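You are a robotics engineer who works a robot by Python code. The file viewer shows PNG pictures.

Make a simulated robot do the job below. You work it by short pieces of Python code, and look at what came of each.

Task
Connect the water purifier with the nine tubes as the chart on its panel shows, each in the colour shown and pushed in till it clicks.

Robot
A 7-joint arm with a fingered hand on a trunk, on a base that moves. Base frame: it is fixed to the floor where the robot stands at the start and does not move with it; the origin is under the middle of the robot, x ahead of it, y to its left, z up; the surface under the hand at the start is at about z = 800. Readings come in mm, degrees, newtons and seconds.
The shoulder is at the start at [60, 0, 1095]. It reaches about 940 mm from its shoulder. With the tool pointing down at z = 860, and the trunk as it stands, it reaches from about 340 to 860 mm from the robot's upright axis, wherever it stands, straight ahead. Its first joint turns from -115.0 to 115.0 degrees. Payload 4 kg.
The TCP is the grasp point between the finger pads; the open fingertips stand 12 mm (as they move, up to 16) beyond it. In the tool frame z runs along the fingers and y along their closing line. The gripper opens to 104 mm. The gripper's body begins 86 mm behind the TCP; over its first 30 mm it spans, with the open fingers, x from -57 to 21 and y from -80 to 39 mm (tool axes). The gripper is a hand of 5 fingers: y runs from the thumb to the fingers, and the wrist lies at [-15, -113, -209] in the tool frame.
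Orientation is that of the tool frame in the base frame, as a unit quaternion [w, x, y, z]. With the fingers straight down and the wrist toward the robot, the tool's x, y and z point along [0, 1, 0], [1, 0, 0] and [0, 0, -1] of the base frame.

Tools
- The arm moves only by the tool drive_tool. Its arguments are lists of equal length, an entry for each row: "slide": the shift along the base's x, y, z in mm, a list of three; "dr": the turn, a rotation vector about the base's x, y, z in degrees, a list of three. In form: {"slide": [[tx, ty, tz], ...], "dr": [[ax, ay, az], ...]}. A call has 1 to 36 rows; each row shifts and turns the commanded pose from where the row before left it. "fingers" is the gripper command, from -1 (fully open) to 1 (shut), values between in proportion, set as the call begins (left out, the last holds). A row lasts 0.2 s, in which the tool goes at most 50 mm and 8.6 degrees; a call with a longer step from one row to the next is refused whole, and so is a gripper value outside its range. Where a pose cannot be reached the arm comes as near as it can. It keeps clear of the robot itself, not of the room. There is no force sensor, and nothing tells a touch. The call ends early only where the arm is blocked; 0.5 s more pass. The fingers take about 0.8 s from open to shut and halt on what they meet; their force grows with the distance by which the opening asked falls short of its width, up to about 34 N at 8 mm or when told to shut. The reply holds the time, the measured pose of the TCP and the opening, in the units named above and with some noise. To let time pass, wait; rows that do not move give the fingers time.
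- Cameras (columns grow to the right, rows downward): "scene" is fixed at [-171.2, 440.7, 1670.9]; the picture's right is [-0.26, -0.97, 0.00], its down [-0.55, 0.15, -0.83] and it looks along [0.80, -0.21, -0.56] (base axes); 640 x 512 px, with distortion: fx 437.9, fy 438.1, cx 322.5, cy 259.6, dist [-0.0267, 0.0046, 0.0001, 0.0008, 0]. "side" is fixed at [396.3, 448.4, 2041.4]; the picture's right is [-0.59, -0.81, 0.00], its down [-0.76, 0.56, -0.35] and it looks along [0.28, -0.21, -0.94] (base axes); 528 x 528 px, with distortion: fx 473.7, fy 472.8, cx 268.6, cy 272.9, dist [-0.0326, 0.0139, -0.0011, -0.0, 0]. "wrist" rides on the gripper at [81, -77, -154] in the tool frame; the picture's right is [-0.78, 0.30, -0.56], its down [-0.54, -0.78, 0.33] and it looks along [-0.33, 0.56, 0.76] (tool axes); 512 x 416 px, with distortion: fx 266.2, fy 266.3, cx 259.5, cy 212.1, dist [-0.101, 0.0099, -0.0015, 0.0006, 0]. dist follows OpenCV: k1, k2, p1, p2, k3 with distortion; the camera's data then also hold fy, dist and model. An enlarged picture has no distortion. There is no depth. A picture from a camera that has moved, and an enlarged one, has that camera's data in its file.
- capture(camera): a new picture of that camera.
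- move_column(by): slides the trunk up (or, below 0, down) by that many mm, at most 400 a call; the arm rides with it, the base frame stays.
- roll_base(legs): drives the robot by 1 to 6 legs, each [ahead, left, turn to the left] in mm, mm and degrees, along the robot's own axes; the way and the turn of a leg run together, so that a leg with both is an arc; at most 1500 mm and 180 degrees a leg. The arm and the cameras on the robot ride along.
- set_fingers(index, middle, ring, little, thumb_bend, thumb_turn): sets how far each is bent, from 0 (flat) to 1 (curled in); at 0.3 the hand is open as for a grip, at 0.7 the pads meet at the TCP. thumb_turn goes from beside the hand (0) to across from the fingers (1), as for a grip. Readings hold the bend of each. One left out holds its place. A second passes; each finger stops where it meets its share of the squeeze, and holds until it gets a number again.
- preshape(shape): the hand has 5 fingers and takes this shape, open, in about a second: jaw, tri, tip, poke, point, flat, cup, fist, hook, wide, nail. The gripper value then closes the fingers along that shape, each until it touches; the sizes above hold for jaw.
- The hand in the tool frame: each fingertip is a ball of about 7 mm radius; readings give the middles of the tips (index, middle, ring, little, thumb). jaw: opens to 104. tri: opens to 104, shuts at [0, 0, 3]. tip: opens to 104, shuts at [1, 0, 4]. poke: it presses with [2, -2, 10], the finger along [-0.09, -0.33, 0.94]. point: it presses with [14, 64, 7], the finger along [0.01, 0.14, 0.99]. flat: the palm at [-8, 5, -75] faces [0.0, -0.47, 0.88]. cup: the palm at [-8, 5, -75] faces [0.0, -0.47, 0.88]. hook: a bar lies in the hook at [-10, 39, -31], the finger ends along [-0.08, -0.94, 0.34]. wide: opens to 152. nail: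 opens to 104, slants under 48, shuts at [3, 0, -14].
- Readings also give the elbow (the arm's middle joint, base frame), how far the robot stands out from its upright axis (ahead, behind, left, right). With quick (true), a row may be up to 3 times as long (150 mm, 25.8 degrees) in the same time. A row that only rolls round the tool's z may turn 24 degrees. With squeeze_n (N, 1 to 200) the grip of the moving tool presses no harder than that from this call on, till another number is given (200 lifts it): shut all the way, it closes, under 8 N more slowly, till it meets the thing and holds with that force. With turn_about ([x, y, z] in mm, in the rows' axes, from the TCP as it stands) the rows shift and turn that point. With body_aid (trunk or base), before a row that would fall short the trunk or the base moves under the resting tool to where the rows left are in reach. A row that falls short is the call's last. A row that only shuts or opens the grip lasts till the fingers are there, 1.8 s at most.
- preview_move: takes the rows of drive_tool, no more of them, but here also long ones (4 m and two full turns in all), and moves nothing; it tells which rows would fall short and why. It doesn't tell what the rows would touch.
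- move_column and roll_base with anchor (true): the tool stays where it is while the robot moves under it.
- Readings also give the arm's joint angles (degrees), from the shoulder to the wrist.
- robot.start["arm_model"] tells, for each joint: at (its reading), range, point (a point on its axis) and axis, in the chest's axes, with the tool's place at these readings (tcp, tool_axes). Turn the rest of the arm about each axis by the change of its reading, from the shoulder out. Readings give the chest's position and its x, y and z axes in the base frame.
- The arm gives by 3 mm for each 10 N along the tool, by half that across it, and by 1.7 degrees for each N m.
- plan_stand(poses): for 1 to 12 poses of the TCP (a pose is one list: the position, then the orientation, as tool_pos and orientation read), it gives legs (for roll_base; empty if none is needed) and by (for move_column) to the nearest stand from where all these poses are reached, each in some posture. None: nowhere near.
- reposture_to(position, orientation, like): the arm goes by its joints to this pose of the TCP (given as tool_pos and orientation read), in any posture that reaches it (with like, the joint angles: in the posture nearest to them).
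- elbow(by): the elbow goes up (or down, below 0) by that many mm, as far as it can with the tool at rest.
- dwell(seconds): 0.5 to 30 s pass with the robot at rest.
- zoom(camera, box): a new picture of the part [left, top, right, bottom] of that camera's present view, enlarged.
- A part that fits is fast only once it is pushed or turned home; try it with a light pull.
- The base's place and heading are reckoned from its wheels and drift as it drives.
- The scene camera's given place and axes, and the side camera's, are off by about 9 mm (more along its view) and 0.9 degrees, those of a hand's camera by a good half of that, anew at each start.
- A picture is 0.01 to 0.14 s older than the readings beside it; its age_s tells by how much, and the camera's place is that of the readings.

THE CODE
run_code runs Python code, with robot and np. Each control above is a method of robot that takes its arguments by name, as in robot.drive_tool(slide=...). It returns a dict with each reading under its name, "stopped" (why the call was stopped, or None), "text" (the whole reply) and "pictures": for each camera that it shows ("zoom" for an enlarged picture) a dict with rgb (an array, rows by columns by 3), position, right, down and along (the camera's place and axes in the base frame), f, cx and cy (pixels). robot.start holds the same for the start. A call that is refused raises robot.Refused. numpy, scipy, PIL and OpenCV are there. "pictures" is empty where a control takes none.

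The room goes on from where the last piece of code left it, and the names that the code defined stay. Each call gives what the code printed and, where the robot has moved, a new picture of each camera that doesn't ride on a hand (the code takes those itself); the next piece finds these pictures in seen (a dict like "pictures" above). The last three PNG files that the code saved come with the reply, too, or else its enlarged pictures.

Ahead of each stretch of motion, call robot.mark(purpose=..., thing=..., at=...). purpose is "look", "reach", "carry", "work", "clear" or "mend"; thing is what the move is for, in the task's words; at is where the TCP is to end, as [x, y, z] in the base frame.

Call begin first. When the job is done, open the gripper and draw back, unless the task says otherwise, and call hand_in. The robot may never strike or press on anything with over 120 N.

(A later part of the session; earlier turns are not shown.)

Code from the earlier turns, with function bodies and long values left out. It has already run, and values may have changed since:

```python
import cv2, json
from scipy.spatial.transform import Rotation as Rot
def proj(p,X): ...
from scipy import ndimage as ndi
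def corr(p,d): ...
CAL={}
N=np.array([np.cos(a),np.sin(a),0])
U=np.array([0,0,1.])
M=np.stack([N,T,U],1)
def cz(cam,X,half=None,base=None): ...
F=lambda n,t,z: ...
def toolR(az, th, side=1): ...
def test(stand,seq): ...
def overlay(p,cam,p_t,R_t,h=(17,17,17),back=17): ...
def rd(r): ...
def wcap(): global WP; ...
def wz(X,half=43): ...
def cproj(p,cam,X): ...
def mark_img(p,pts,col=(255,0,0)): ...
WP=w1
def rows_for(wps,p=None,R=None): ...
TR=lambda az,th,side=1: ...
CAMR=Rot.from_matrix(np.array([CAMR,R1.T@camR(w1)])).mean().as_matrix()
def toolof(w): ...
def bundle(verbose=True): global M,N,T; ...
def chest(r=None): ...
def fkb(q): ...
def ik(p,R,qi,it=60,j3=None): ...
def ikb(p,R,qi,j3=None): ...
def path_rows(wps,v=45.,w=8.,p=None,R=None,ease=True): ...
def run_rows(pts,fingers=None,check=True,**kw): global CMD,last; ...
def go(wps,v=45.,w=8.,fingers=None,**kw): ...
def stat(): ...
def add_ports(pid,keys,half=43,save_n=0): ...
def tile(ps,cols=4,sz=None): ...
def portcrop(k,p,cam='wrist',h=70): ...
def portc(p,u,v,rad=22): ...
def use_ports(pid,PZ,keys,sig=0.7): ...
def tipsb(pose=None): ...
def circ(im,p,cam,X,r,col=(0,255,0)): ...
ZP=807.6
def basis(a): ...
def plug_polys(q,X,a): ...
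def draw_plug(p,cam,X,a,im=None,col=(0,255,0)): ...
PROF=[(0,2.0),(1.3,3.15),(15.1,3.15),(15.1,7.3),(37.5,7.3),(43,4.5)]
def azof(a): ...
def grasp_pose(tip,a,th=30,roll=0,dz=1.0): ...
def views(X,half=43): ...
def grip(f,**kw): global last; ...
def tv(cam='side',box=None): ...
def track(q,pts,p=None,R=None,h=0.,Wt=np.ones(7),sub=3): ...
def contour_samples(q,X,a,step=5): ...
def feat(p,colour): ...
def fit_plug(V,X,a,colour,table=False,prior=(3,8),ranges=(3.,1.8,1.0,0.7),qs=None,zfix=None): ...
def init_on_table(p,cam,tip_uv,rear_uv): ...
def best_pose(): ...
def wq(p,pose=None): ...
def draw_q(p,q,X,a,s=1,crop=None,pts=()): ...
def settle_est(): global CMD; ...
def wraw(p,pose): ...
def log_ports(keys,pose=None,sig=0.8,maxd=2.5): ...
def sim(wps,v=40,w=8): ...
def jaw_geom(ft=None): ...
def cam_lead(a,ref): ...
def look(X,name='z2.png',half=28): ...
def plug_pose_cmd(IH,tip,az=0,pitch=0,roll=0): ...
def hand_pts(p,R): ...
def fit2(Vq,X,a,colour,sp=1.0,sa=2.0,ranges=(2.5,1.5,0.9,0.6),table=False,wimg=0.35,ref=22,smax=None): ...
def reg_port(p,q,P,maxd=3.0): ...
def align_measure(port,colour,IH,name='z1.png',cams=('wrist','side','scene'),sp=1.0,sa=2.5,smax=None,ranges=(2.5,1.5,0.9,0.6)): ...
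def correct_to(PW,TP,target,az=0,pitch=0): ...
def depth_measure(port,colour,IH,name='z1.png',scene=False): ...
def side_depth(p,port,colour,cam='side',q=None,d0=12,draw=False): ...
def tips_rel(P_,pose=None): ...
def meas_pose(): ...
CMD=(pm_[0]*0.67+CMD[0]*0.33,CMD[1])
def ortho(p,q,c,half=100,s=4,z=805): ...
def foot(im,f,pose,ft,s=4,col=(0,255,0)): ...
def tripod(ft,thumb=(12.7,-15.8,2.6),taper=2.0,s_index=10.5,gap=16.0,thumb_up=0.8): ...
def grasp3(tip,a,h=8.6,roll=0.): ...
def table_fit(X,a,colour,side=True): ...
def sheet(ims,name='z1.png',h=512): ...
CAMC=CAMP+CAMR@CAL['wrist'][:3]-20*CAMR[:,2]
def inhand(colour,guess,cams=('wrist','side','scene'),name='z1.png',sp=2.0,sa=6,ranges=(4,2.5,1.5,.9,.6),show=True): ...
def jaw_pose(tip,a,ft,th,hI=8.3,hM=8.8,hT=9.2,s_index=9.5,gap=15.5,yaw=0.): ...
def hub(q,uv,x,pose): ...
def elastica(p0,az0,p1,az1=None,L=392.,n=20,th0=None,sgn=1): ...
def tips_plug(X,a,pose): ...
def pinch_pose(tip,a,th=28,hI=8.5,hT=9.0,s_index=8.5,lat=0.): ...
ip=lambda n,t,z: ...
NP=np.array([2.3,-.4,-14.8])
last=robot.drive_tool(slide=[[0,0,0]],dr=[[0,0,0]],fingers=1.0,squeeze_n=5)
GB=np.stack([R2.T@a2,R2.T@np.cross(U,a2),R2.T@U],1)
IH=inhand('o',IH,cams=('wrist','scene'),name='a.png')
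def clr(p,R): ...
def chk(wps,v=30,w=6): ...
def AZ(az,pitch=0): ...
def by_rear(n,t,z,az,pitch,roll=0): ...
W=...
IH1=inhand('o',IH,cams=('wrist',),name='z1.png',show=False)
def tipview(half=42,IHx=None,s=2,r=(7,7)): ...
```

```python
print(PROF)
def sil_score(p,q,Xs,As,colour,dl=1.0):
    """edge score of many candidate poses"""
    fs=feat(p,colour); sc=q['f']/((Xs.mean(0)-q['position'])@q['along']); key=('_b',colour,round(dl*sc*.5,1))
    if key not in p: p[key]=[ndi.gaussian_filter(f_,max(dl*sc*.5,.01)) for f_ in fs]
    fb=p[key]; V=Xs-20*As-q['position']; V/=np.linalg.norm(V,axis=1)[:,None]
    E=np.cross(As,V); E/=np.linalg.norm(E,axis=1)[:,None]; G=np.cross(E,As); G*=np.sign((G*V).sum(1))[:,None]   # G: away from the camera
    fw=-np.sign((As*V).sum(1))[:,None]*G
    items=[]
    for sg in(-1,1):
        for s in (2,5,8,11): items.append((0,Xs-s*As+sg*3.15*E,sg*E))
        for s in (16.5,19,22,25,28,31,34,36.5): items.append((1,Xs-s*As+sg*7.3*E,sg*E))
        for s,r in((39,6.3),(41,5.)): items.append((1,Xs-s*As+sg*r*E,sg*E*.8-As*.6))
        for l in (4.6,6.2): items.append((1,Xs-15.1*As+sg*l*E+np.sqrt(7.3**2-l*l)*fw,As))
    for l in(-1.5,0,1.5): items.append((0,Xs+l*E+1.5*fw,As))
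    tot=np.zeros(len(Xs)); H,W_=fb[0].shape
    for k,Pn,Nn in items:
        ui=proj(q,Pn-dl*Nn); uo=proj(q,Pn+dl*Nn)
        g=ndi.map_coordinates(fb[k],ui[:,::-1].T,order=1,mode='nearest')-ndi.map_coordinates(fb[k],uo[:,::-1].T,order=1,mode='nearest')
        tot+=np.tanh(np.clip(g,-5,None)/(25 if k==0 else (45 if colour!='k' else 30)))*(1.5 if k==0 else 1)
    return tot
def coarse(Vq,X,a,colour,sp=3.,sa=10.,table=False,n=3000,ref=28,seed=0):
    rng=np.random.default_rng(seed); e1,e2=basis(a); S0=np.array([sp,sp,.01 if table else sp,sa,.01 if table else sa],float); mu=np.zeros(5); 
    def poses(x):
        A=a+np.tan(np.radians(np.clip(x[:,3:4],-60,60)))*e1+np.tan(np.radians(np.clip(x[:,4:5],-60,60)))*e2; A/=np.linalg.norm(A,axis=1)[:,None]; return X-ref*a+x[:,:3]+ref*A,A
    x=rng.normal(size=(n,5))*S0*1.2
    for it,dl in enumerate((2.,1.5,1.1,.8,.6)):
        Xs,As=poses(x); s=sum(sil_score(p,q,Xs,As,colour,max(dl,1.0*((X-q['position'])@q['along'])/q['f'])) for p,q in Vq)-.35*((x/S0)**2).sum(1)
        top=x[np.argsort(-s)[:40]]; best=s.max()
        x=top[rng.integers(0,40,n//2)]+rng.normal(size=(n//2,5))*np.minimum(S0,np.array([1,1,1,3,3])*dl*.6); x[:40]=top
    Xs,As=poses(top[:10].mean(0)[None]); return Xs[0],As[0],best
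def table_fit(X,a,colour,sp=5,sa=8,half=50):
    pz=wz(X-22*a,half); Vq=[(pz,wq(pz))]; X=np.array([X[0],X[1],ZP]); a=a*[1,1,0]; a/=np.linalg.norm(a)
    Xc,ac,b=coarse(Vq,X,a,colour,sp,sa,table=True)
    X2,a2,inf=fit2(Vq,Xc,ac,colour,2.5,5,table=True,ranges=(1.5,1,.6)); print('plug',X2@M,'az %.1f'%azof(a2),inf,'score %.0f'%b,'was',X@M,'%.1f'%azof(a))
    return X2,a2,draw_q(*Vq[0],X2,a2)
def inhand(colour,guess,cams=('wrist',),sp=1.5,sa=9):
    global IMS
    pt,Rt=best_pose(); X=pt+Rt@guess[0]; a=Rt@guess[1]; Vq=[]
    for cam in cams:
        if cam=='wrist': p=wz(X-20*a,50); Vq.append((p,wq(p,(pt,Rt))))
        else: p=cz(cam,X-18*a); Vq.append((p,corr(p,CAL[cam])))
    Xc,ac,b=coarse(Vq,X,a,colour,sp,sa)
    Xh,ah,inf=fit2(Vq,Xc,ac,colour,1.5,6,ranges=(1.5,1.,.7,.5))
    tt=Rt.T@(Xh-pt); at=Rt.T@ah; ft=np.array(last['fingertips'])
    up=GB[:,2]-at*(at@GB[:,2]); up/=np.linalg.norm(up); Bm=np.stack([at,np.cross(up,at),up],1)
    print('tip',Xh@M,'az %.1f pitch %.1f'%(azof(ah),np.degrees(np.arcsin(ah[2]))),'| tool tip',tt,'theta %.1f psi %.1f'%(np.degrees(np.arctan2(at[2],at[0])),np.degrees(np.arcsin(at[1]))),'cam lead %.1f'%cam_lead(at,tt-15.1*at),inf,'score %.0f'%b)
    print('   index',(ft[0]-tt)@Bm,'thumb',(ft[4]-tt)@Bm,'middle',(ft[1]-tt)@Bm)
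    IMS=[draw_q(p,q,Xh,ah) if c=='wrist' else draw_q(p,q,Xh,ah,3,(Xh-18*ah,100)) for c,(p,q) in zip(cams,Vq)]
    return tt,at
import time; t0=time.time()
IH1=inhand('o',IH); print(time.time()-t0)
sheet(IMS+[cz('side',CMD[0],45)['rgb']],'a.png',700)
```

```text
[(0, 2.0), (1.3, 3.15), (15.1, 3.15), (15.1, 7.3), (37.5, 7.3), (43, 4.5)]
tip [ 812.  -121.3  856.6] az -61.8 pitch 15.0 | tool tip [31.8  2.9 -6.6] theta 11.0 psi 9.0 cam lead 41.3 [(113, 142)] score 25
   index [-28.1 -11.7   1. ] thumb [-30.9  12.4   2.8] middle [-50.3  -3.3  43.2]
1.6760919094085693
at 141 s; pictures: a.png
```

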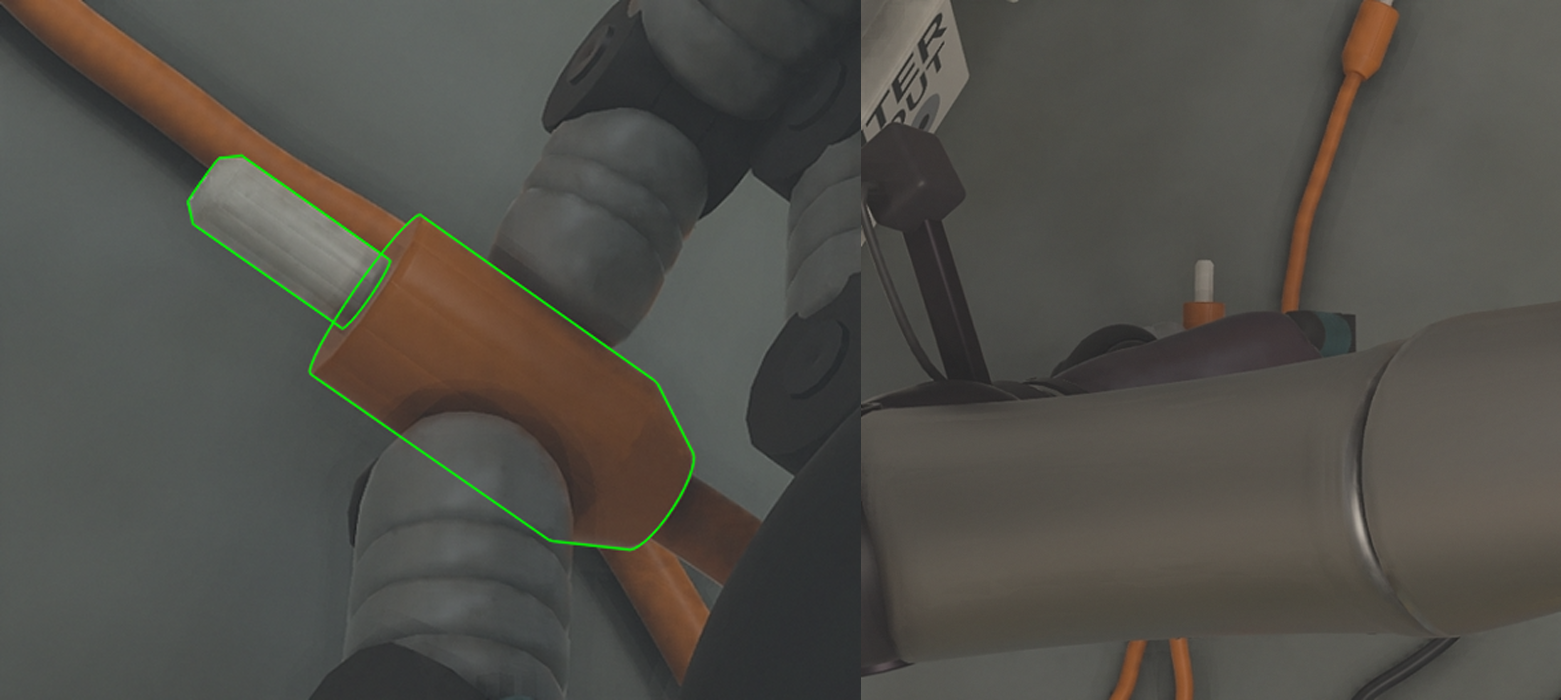

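```python
last=robot.drive_tool(slide=[[0,0,0]]*3,dr=[[0,0,0]]*3,fingers=1.0,squeeze_n=25); stat()
IH2=inhand('o',IH1,cams=('wrist','side'),sa=4); a_=IMS
last=robot.dwell(seconds=2); stat()
IH3=inhand('o',IH2,cams=('wrist','side'),sa=4)
sheet(a_+IMS,'a.png',500)
```

```text
t 141.9 cmd [798.4 -99.1 836.5] read [798.7 -99.7 836.3] cam [799.4 -98.5 836.9] dR read/cam [-0.  -0.5 -0.2] [-0.2 -0.4 -0.3]
 w 6.8 tips [3.0, 10.1, -13.3] [6.3, -13.0, -15.1] q [4.8, 83.9, 22.3, 52.7, 117.3, -81.3, 4.9]
tip [ 812.6 -120.5  858.5] az -59.8 pitch 17.4 | tool tip [32.4  1.9 -8.5] theta 8.7 psi 6.9 cam lead 51.7 [(110, 140), (32, 55)] score 44
   index [-28.6 -11.7   0.2] thumb [-28.4  11.6   2.8] middle [-48.7  -2.4  43.3]
t 143.9 cmd [798.4 -99.1 836.5] read [798.7 -99.7 836.3] cam [799.4 -98.5 836.9] dR read/cam [-0.  -0.5 -0.2] [-0.2 -0.4 -0.3]
 w 6.2 tips [3.0, 10.1, -13.3] [5.0, -12.6, -14.5] q [4.8, 83.9, 22.3, 52.7, 117.3, -81.3, 4.9]
tip [ 813.4 -119.6  858.4] az -57.1 pitch 17.6 | tool tip [32.2  0.7 -8.5] theta 8.5 psi 4.3 cam lead 56.6 [(112, 141), (32, 55)] score 42
   index [-28.8 -11.6   0.4] thumb [-28.7  11.2   2. ] middle [-48.4  -1.2  43.5]
at 144 s; pictures: scene, side, a.png
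```

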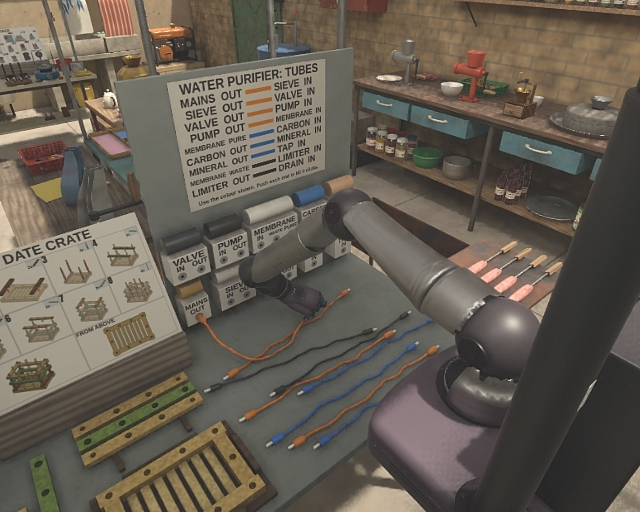

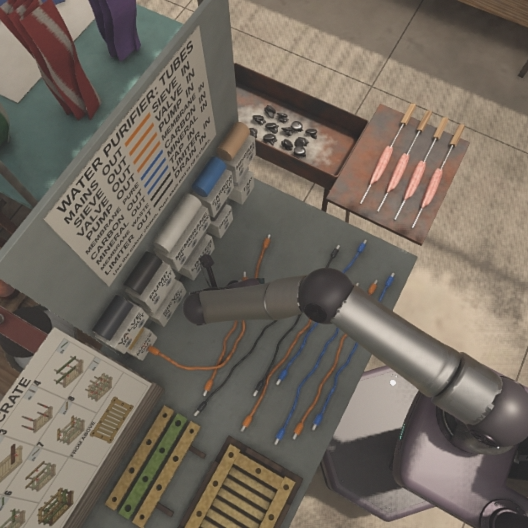

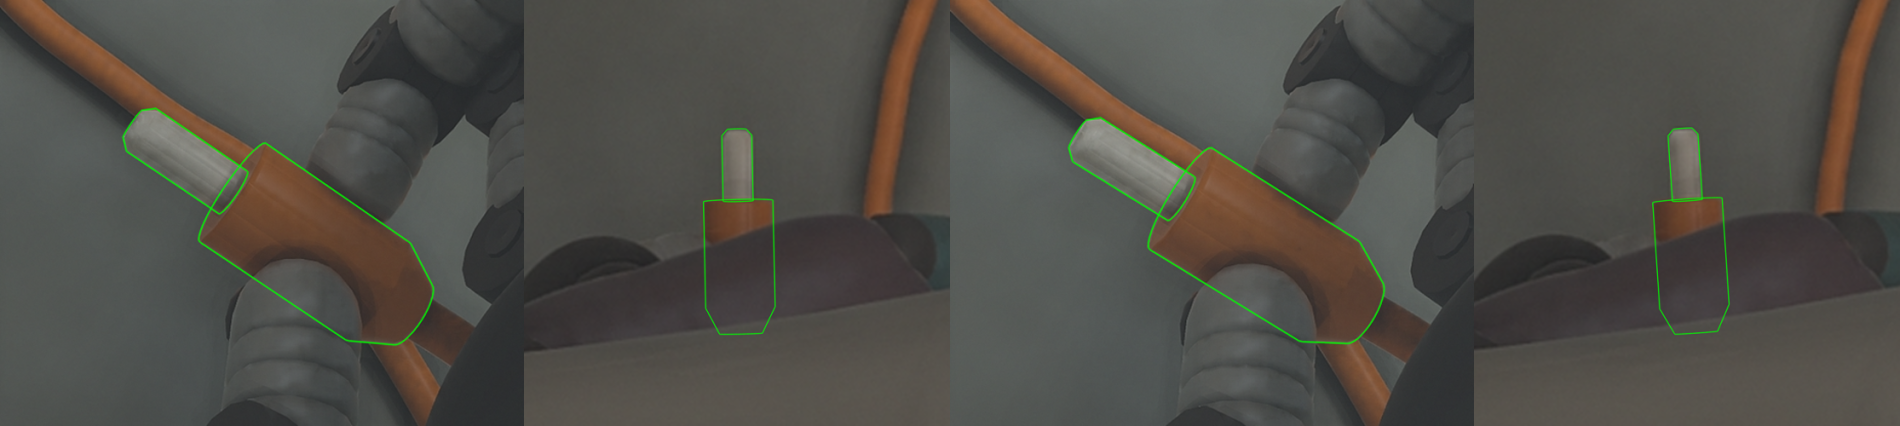

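```python
def hp(n,t,z,az,th,roll=0):
    R=Rot.from_rotvec(np.radians(roll)*AZ(az)).as_matrix()@TR(az,th); return (F(n,t,z)-R@NP,R)
Pt=CAL['P']['SI']@M; print(Pt)
W=[hp(826,-68,852,-35,27),hp(848,-34,854,-20,28),hp(860,10,858,-7,28),hp(868,55,863,0,28),hp(872,Pt[1],866,0,28)]
chk(W)
go(W,v=18,w=5); stat()
IH=inhand('o',IH3,cams=('wrist','side'),sa=8)
sheet(IMS+[cz('scene',F(850,80,850),60)['rgb']],'a.png',560)
```

```text
[918.7  82.8 875.2]
clearance {'cam': 23, 'wrist': 47, 'flange': 71, 'thumb': 52} end q [ -9.  79.  21.  61.  96. -62. -11.] min|J6| 60.0 margin [103.  71. 125.  51.  48.  35. 161.] maxstep 3.0
t 147.6 cmd [876.9  82.4 851.9] read [876.7  84.1 851.9] cam [876.8  84.1 850.8] dR read/cam [ 0.3 -0.   0.1] [ 0.1 -0.1 -0.1]
 w 6.3 tips [3.0, 10.1, -13.3] [3.3, -12.8, -15.4] q [-9.4, 78.6, 20.6, 62.3, 96.4, -61.5, -10.2]
tip [900.7  86.4 873.2] az 2.8 pitch 18.3 | tool tip [31.3 -2.9 -7.9] theta 9.7 psi -2.7 cam lead 64.1 [(116, 140), (34, 56)] score 50
   index [-29.4 -11.7   0.6] thumb [-28.4  11.2   2.6] middle [-48.4   1.6  43.1]
at 148 s; pictures: scene, side, a.png
```

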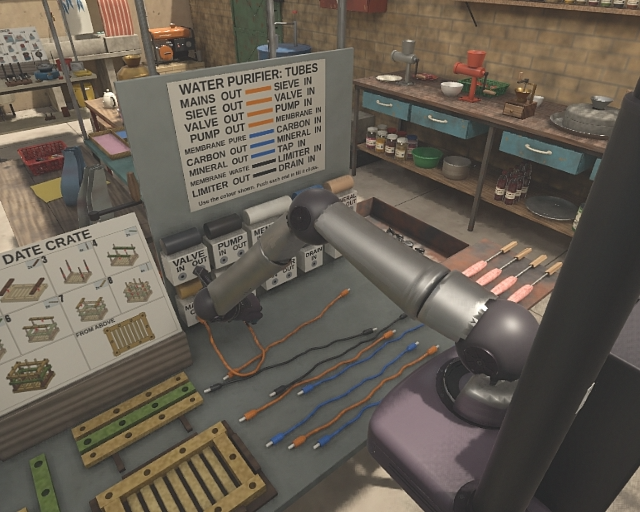

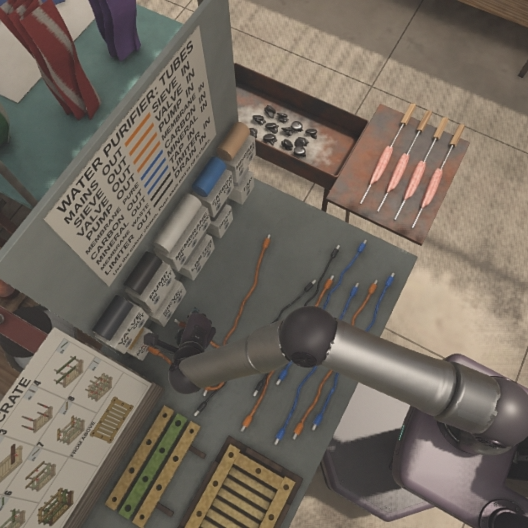

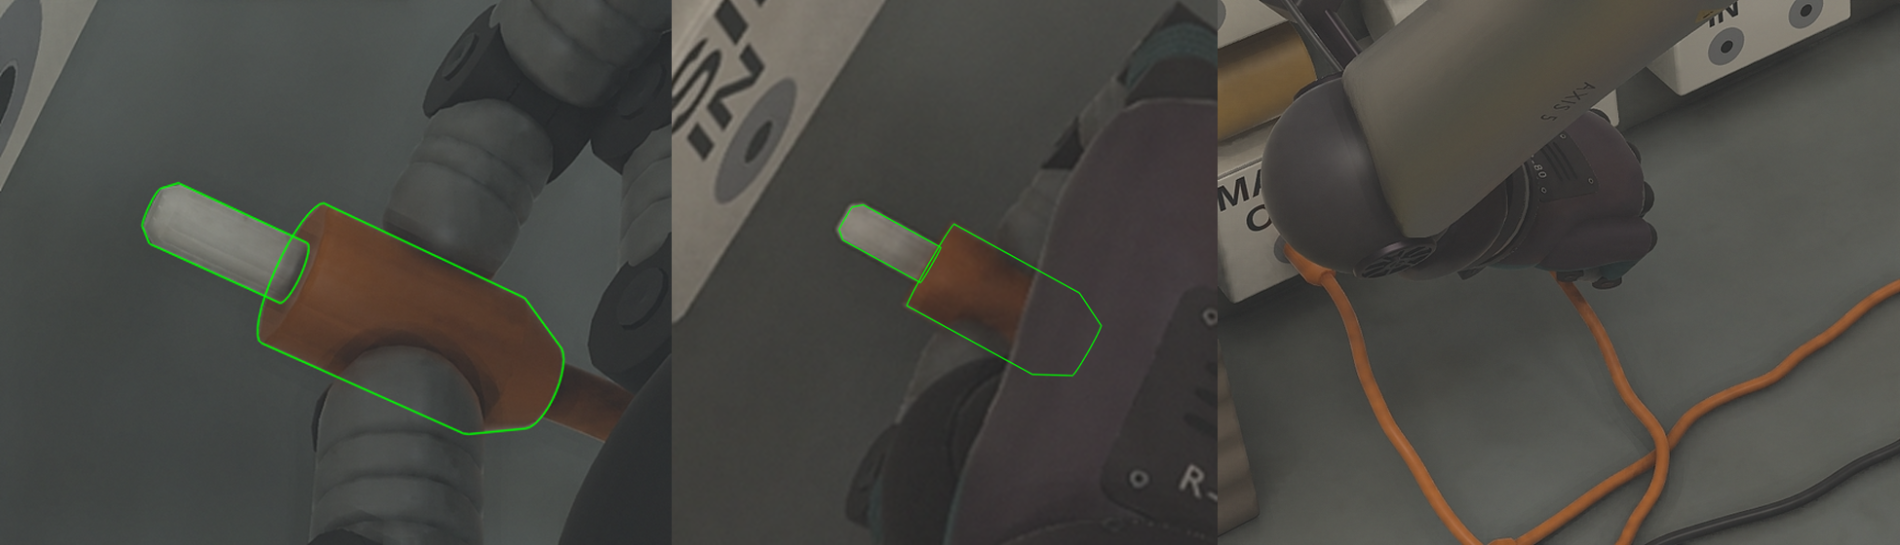

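```python
IH,PW,TP=align_measure('SI','o',IH,name='a.png',cams=('wrist','side'))
```

```text
wrist port (array([ 0.8,  0.4, -0.2]), np.float64(0.44)) | side port (array([-0.2,  0. , -0. ]), np.float64(0.4)) | 
 tip-port (n,t,z) [-17.1   3.5  -3.5] az 2.5 pitch 17.5 predicted [-18.    3.6  -2. ] [(115, 139), (35, 56)]
at 148 s; pictures: a.png
```

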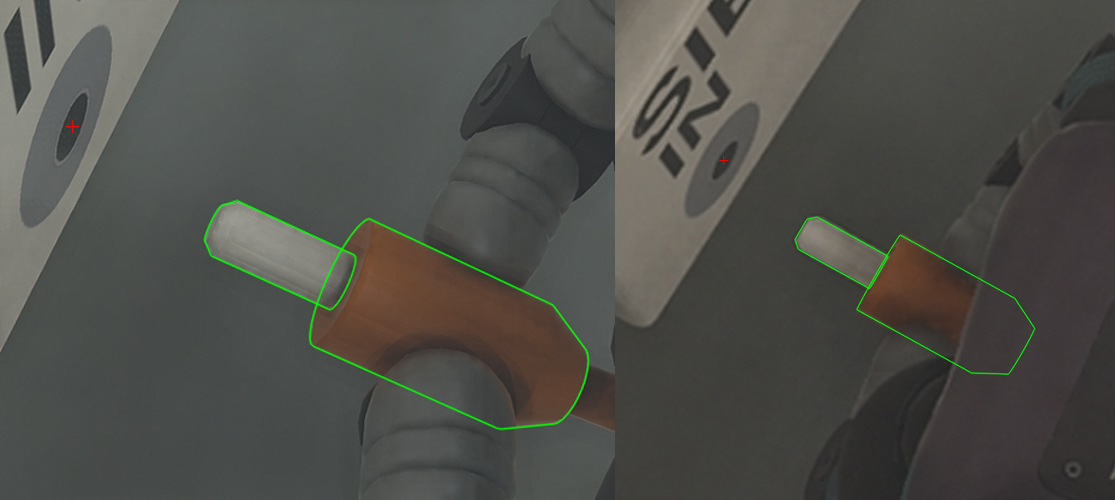

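```python
P_=CAL['P']['SI']
robot.mark(purpose='work',thing='push orange tube into SIEVE IN',at=list(map(float,P_-N*10-U*13)))
tgt=P_+F(-3,0,-1.1)
w1=(TP[0]+tgt-PW[0],CMD[1]); print(clr(*w1))
go([w1],v=7); stat()
IH,PW,TP=align_measure('SI','o',IH,name='a.png',cams=('wrist','side'))
```

```text
{'cam': np.float64(14.99038650456589), 'wrist': np.float64(74.6649406598498), 'flange': np.float64(62.681372043425654), 'thumb': np.float64(38.205283640516996)}
t 148.9 cmd [890.9  80.  853.9] read [890.5  80.2 853. ] cam [891.5  81.7 854.3] dR read/cam [ 0.3 -0.   0.1] [ 0.1 -0.1 -0.1]
 w 6.1 tips [3.0, 10.1, -13.3] [3.3, -12.8, -15.4] q [-9.0, 79.9, 21.1, 58.5, 97.0, -61.7, -13.2]
wrist port (array([ 1.3, -0.1,  0.1]), np.float64(0.23)) | side port (array([-0.3, -0. , -0. ]), np.float64(0.32)) | 
 tip-port (n,t,z) [-2.5  0.1 -1.4] az 2.8 pitch 17.9 predicted [-3.   0.6 -1.3] [(114, 139), (34, 56)]
at 149 s; pictures: scene, side, a.png
```

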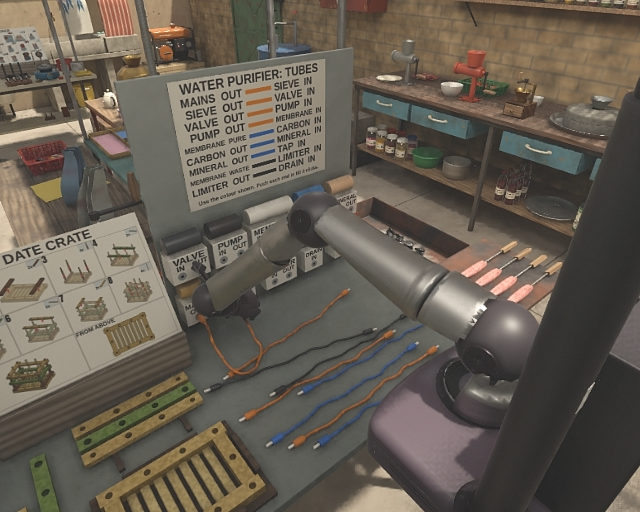

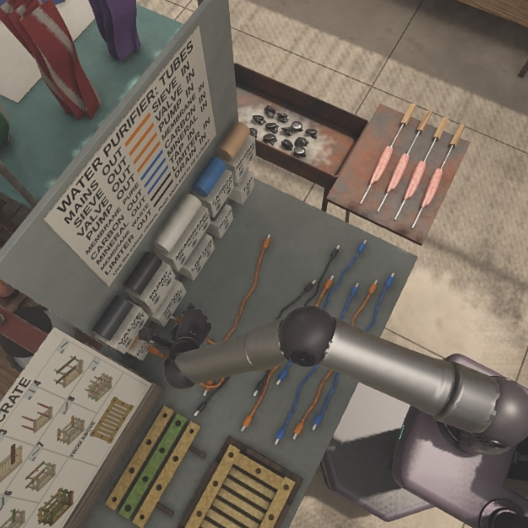

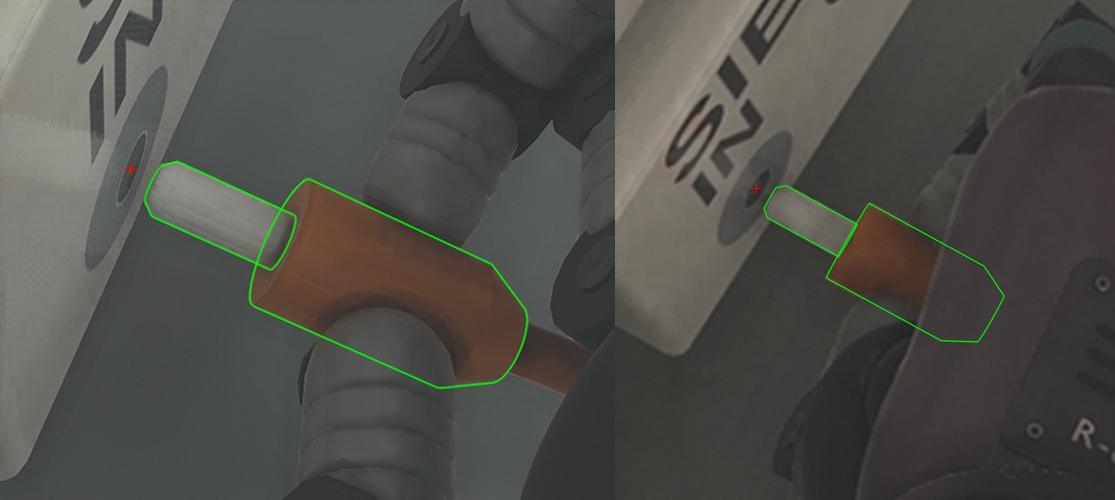

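```python
def hole_view(port,colour,IHx,half=50):
    global IMS
    P_=CAL['P'][port]; pc,Rc=toolof(WP); pr,Rr=rd(last); pt=(pc+pr)/2; Rt=Rot.from_matrix(np.array([Rc,Rr])).mean().as_matrix()
    X=pt+Rt@IHx[0]; a=Rt@IHx[1]; c=P_-15*N
    p=wz(c,half); q=wq(p,(pt,Rt)); p2=cz('side',c); q2=corr(p2,CAL['side']); Vq=[(p,q),(p2,q2)]
    Xc,ac,b=coarse(Vq,X,a,colour,1.5,7)
    Xh,ah,inf=fit2(Vq,Xc,ac,colour,1.5,5,smax=1,ranges=(1.5,1,.7,.5))
    tt=Rt.T@(Xh-pt); at=Rt.T@ah; ft=np.array(last['fingertips']); up=GB[:,2]-at*(at@GB[:,2]); up/=np.linalg.norm(up); Bm=np.stack([at,np.cross(up,at),up],1)
    print(' tip-port',(Xh-P_)@M,'az %.1f pitch %.1f'%(azof(ah),np.degrees(np.arcsin(ah[2]))),'hand says',(X-P_)@M,inf,'| theta %.1f'%np.degrees(np.arctan2(at[2],at[0])),'index',(ft[0]-tt)@Bm,'thumb',(ft[4]-tt)@Bm,'cam clr %.0f'%clr(pt,Rt)['cam'])
    IMS=[draw_q(p,q,Xh,ah,pts=[P_]),draw_q(p2,q2,Xh,ah,4,(c,75),pts=[P_])]
    return (tt,at),(Xh,ah),(pt,Rt)
go([(CMD[0]+F(6.8,-.2,2.1),CMD[1])],v=3.5); stat()
IHb,PW,TP=hole_view('SI','o',IH); sheet(IMS,'a.png',600)
```

```text
t 150.3 cmd [897.7  79.8 856. ] read [896.4  80.6 854.9] cam [896.9  79.6 855.4] dR read/cam [ 0.3 -0.   0.1] [ 0.1 -0.  -0.1]
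 w 6.1 tips [3.0, 10.1, -13.3] [2.3, -12.6, -14.7] q [-8.9, 80.4, 21.3, 56.9, 97.3, -61.9, -14.5]
 tip-port [1.7 0.2 0.5] az 3.5 pitch 17.6 hand says [ 3.2 -0.5 -0. ] [(65, 90), (15, 37)] | theta 10.5 index [-29.  -11.3   1.2] thumb [-28.6  11.4   2.3] cam clr 9
at 151 s; pictures: scene, side, a.png
```

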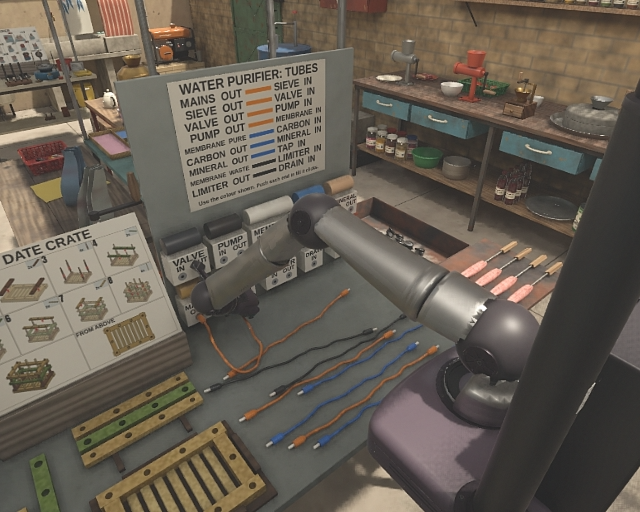

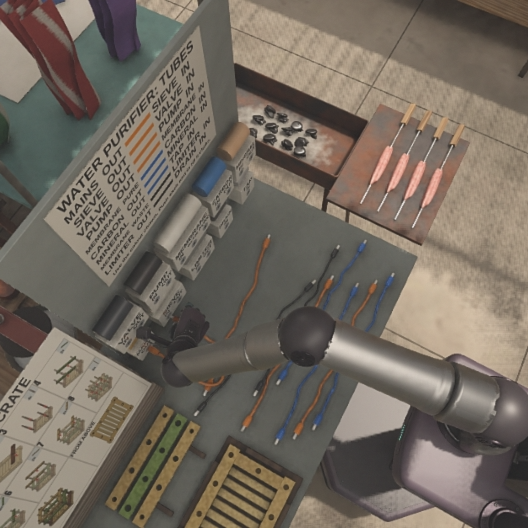

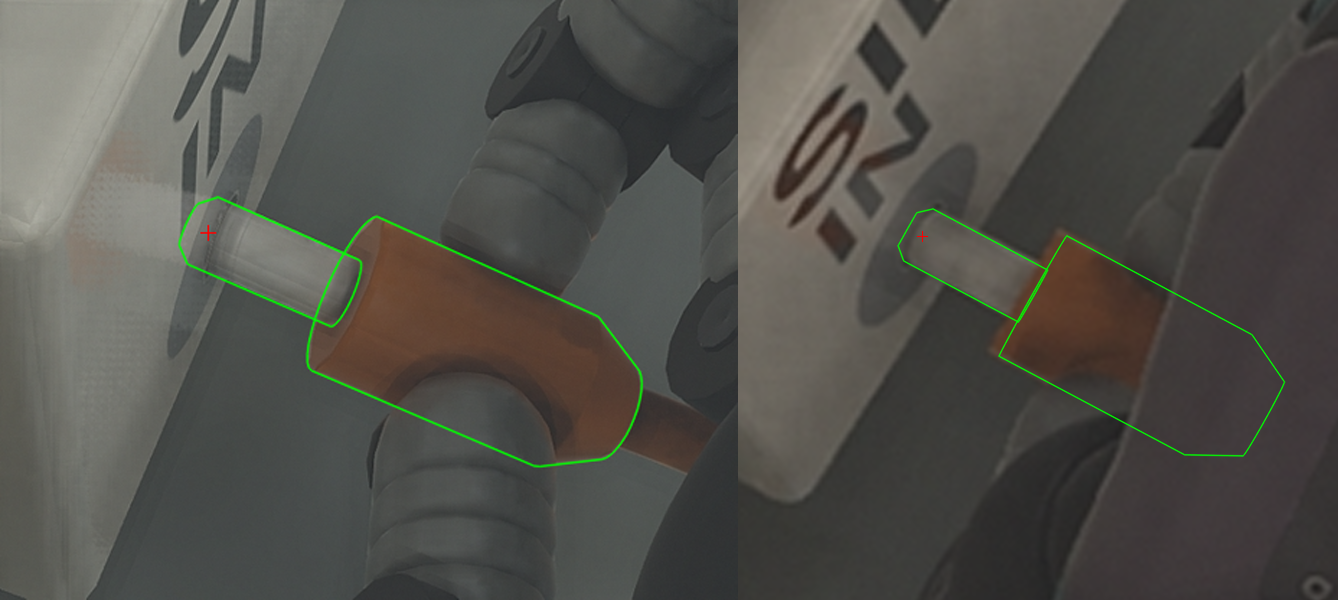

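```python
c0=(CMD[0]+CMD[1]@NP)@M; print(c0)
W=[hp(c0[0]+1.5,c0[1],c0[2]+3,0,28.3),hp(c0[0]+3,c0[1],c0[2]+6,0,28.8),hp(c0[0]+5,c0[1],c0[2]+8.5,0,29.5)]
print(clr(*W[-1]))
go(W,v=2.5); stat()
th=np.radians(25); guess=(IHb[0]+np.array([-1.5,0,8.]),np.array([np.cos(th),-.04,np.sin(th)]))
IHc,PW,TP=hole_view('SI','o',guess); sheet(IMS,'a.png',600)
```

```text
[892.8  80.2 870.2]
{'cam': np.float64(7.650635564108029), 'wrist': np.float64(72.29300174243228), 'flange': np.float64(53.269826626954), 'thumb': np.float64(27.706232014128318)}
t 152.2 cmd [903.1  79.8 864.6] read [900.7  78.9 862.4] cam [901.   80.4 862.4] dR read/cam [ 0.2  0.4 -0. ] [ 0.1  0.3 -0.3]
 w 6.0 tips [3.0, 10.1, -13.3] [1.4, -13.1, -13.6] q [-8.9, 79.7, 21.1, 57.3, 97.0, -61.8, -13.8]
 tip-port [ 5.5  0.2 -0.2] az 4.2 pitch 3.0 hand says [ 8.  -0.3  0.5] [(72, 90), (16, 38)] | theta 26.2 index [-28.2 -11.4   1.7] thumb [-27.9  11.8   1.6] cam clr 9
at 153 s; pictures: scene, side, a.png
```

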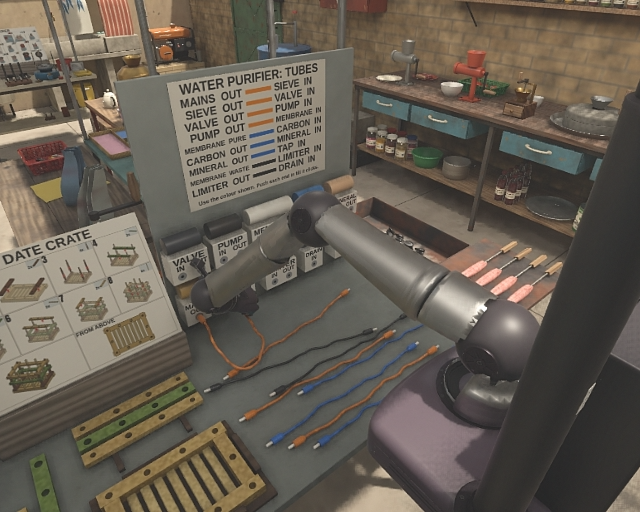

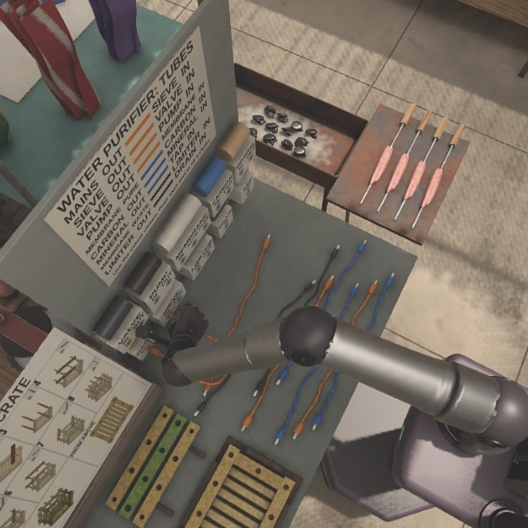

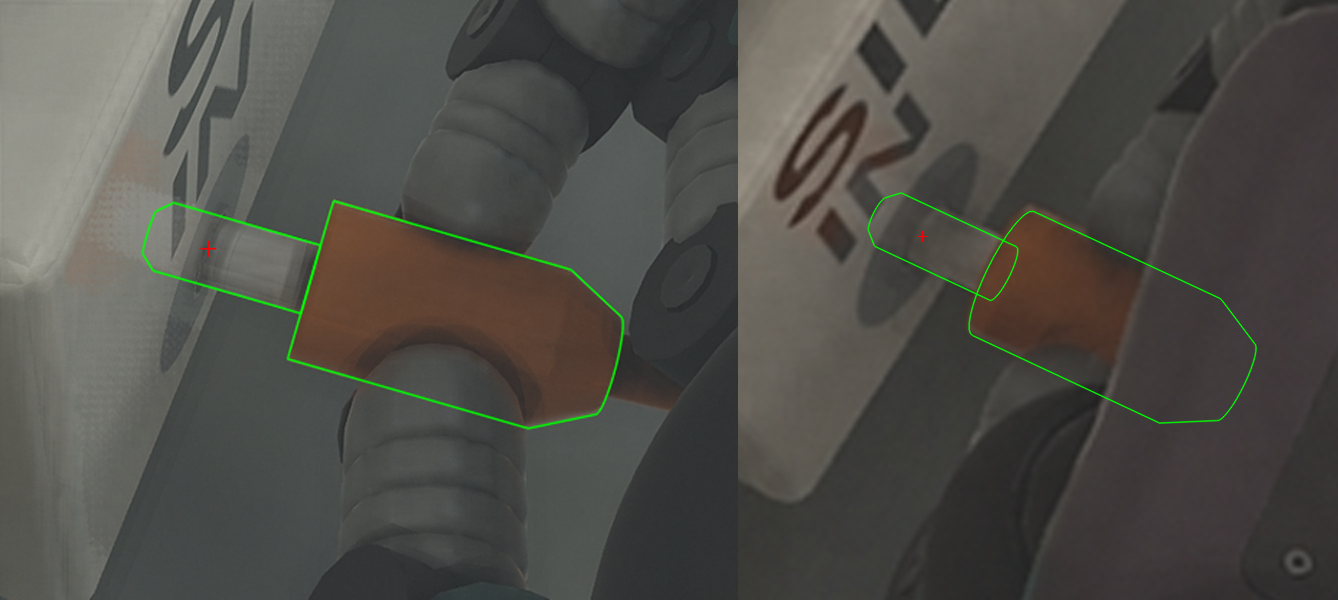

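```python
c0=(CMD[0]+CMD[1]@NP)@M
W=[hp(c0[0]+3,c0[1]+1.2,c0[2]+.3,0,30.2),hp(c0[0]+10,c0[1]+1.5,c0[2],0,31.5)]
print(clr(*W[-1]))
go(W,v=2.5,fingers=1.0,squeeze_n=34); stat()
th=np.radians(30); guess=(IHc[0]+np.array([-1.5,0,1.5]),np.array([np.cos(th),-.0,np.sin(th)]))
IHd,PW,TP=hole_view('SI','o',guess); sheet(IMS,'a.png',600)
print(side_depth(cz('side',P_-12*N),'SI','o',d0=(PW[0]-P_)@N)[:3])
```

```text
{'cam': np.float64(3.611202902853279), 'wrist': np.float64(66.36347817332741), 'flange': np.float64(46.3748418671197), 'thumb': np.float64(19.414204204018688)}
t 154.1 cmd [913.6  81.3 864.8] read [905.9  81.2 863.6] cam [906.5  80.5 862.9] dR read/cam [ 0.2  0.1 -0.5] [ 0.1  0.3 -0.6]
 w 6.8 tips [3.2, 9.8, -13.4] [1.8, -13.0, -14.6] q [-9.6, 80.7, 20.4, 56.0, 95.9, -61.3, -11.7]
 tip-port [9.7 0.7 3.2] az 1.6 pitch 4.5 hand says [ 9.9  1.3 -0.6] [(74, 90), (18, 38)] | theta 26.8 index [-27.  -11.6  -0. ] thumb [-27.9  11.2   0.6] cam clr 10
(array([10., -0.,  0.]), 0.0, [(16, 38)])
at 154 s; pictures: scene, side, a.png
```

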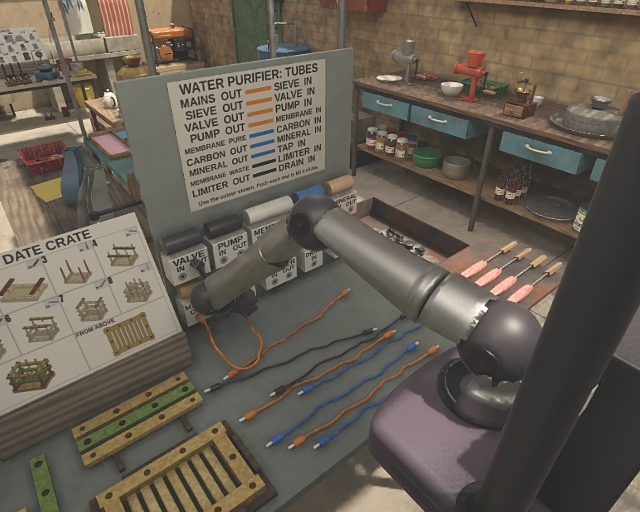

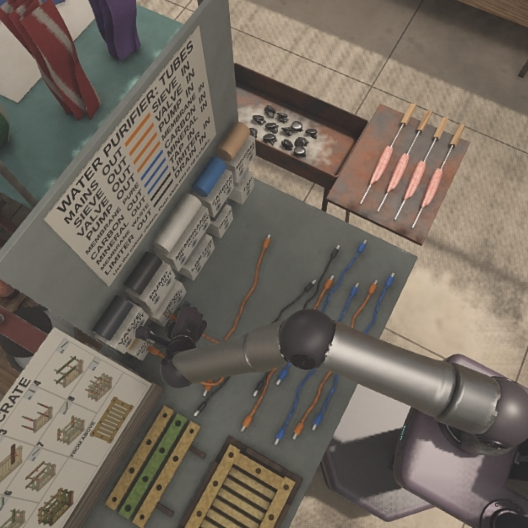

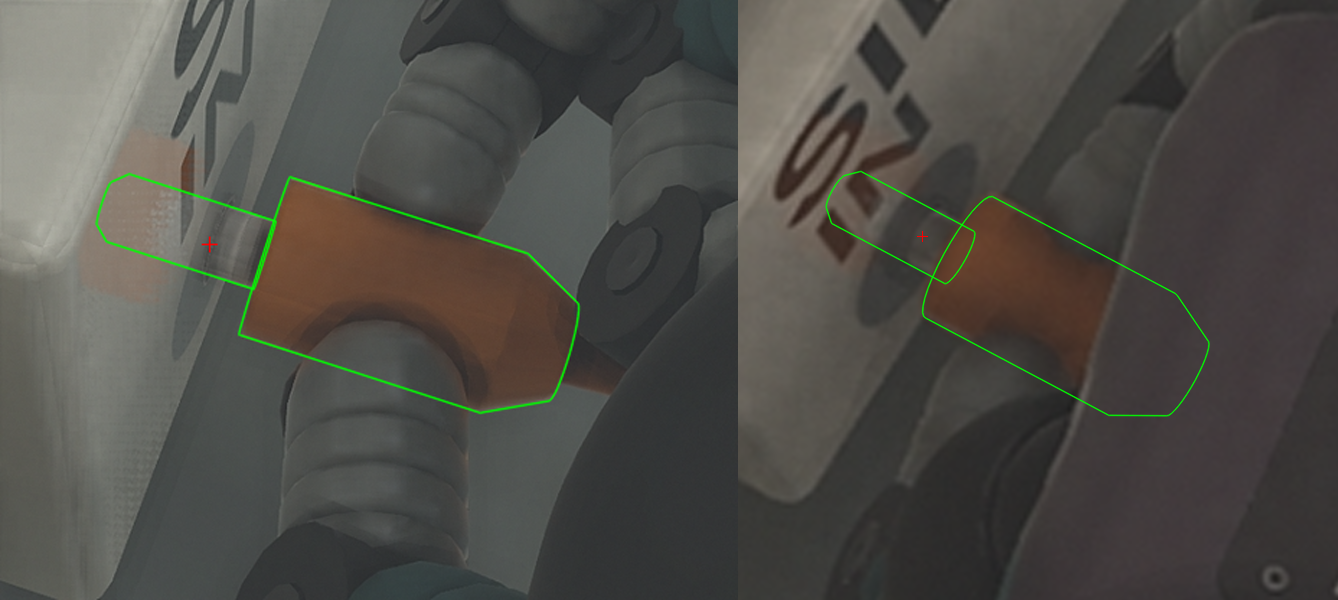

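```python
go([(CMD[0]+F(1,0,-2.2),CMD[1]),(CMD[0]+F(3,0,-3),CMD[1])],v=2); stat()
IHd,PW,TP=hole_view('SI','o',IHd); sheet(IMS,'a.png',600)
```

```text
t 155.0 cmd [916.6  81.3 861.8] read [907.1  81.2 861.8] cam [908.   81.6 862.7] dR read/cam [ 0.1  0.  -0.5] [ 0.  -0.1 -0.8]
 w 5.7 tips [3.1, 10.4, -12.7] [0.1, -12.9, -14.7] q [-9.7, 81.1, 20.5, 55.2, 95.9, -61.4, -11.8]
 tip-port [9.7 1.1 2.1] az 2.5 pitch 4.9 hand says [11.   1.2  2.3] [(68, 90), (17, 38)] | theta 26.6 index [-25.7 -11.8  -0.7] thumb [-28.   11.7   0. ] cam clr 9
at 155 s; pictures: scene, side, a.png
```

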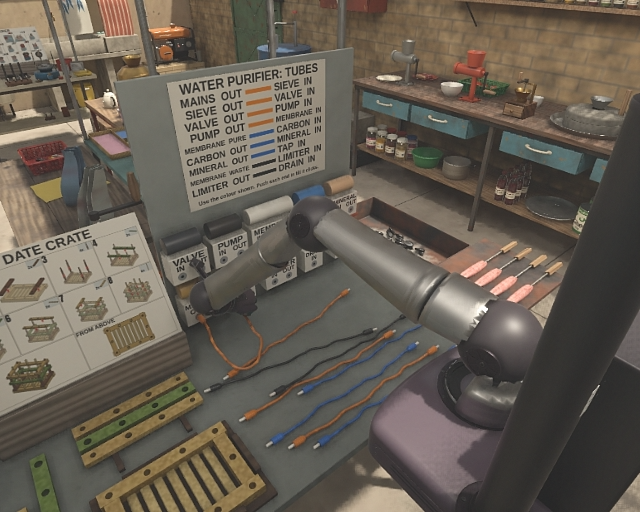

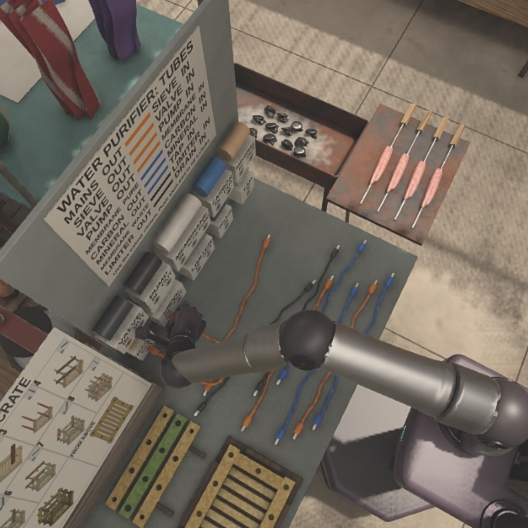

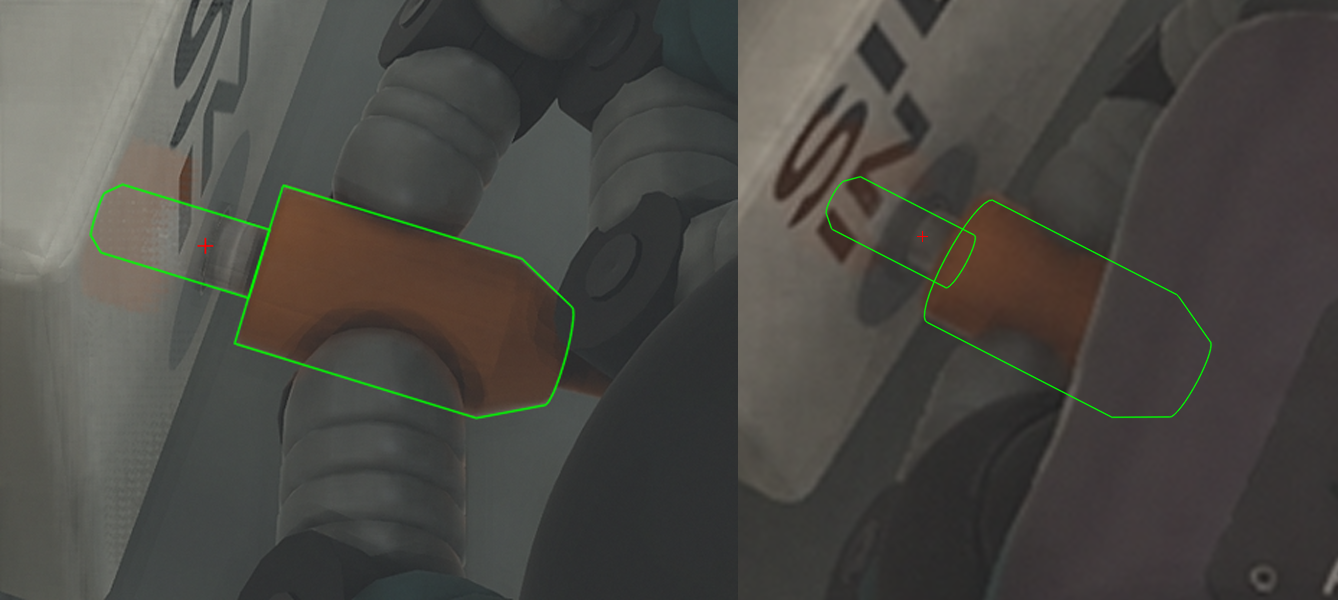

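```python
pa=(toolof(WP)[0]+rd(last)[0])/2; ca=(pa+CMD[1]@NP)@M; print(ca)
for az,th in((0,31.5),(0,27),(6,27),(8,26),(10,25),(10,27)):
    print(az,th,{k:round(v,1) for k,v in clr(*hp(ca[0]+2.5,ca[1],ca[2],az,th)).items()})
Cc=pa+CMD[1]@CAMC
a1=cz('side',Cc,22); a2z=cz('scene',Cc,27)
def drawcam(p,q):
    im=p['rgb'].copy(); cor=np.array([[i,j,k] for i in(-12,12) for j in(-12,12) for k in(-12,12)],float)@CAMR.T+CAMC
    uv=proj(q,pa+cor@CMD[1].T)
    for i in range(8):
        for j in range(i):
            if bin(i^j).count('1')==1: cv2.line(im,tuple(uv[i].astype(int)),tuple(uv[j].astype(int)),(0,255,0),1,cv2.LINE_AA)
    return im
sheet([drawcam(a1,corr(a1,CAL['side'])),drawcam(a2z,corr(a2z,CAL['scene']))],'a.png',600)
```

```text
[901.8  81.8 876.1]
0 31.5 {'cam': np.float64(7.1), 'wrist': np.float64(68.0), 'flange': np.float64(49.9), 'thumb': np.float64(23.0)}
0 27 {'cam': np.float64(0.0), 'wrist': np.float64(61.9), 'flange': np.float64(42.8), 'thumb': np.float64(19.1)}
6 27 {'cam': np.float64(1.4), 'wrist': np.float64(75.9), 'flange': np.float64(49.2), 'thumb': np.float64(23.9)}
8 26 {'cam': np.float64(1.1), 'wrist': np.float64(77.8), 'flange': np.float64(49.5), 'thumb': np.float64(24.6)}
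10 25 {'cam': np.float64(0.8), 'wrist': np.float64(78.2), 'flange': np.float64(49.7), 'thumb': np.float64(25.2)}
10 27 {'cam': np.float64(6.6), 'wrist': np.float64(84.0), 'flange': np.float64(52.9), 'thumb': np.float64(27.0)}
at 155 s; pictures: a.png
```

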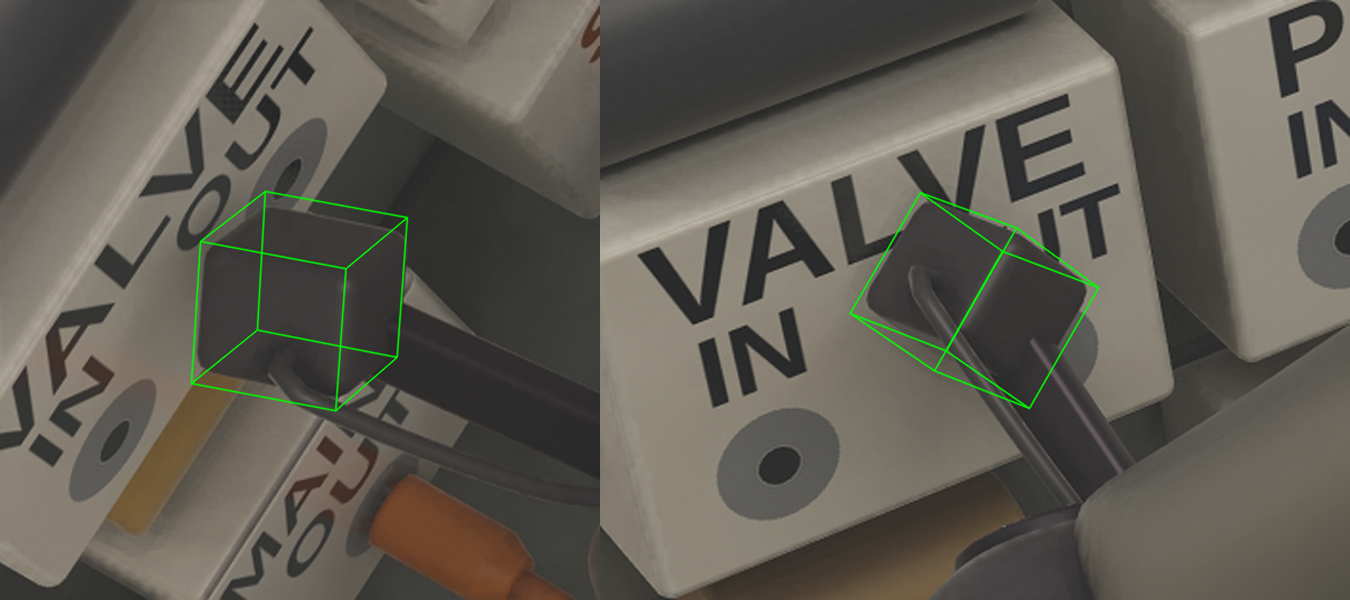

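```python
W=[hp(ca[0]+2.5,ca[1]+.5,ca[2]+1.0,7,27)]
go(W,v=3,w=2.5); stat()
th=np.radians(27); guess=(IHd[0]+np.array([0,2.5,0]),np.array([np.cos(th),.09,np.sin(th)]))
IHe,PW,TP=hole_view('SI','o',guess); a_=IMS
go([(CMD[0]+F(5,0,-1.3),CMD[1])],v=2.5); stat()
IHe,PW,TP=hole_view('SI','o',IHe); sheet(a_+IMS,'a.png',600)
```

```text
t 156.6 cmd [909.   82.4 862.8] read [906.3  80.1 862.7] cam [906.9  80.1 862.6] dR read/cam [ 0.3 -0.1 -0.7] [ 0.2 -0.1 -0.9]
 w 5.4 tips [3.1, 10.4, -12.7] [0.4, -13.3, -15.5] q [-7.5, 79.1, 21.5, 58.3, 95.1, -57.9, -19.1]
 tip-port [10.1  0.8  3.4] az 4.0 pitch 3.4 hand says [ 9.7 -0.   0.9] [(71, 90), (13, 38)] | theta 23.7 index [-25.1 -12.5  -1.6] thumb [-29.7  11.1  -0.3] cam clr 4
t 157.7 cmd [914.   82.4 861.5] read [906.6  80.2 862.3] cam [907.7  81.6 862.2] dR read/cam [ 0.2 -0.1 -0.8] [ 0.2 -0.1 -1. ]
 w 6.2 tips [3.1, 10.4, -12.7] [0.9, -13.3, -15.3] q [-7.5, 79.5, 21.6, 57.5, 95.3, -58.0, -19.7]
 tip-port [10.3  0.8  2. ] az 3.8 pitch 3.3 hand says [10.6  1.5  3. ] [(69, 90), (15, 38)] | theta 23.9 index [-24.6 -11.8  -0.8] thumb [-28.6  11.8   0.5] cam clr 4
at 158 s; pictures: scene, side, a.png
```

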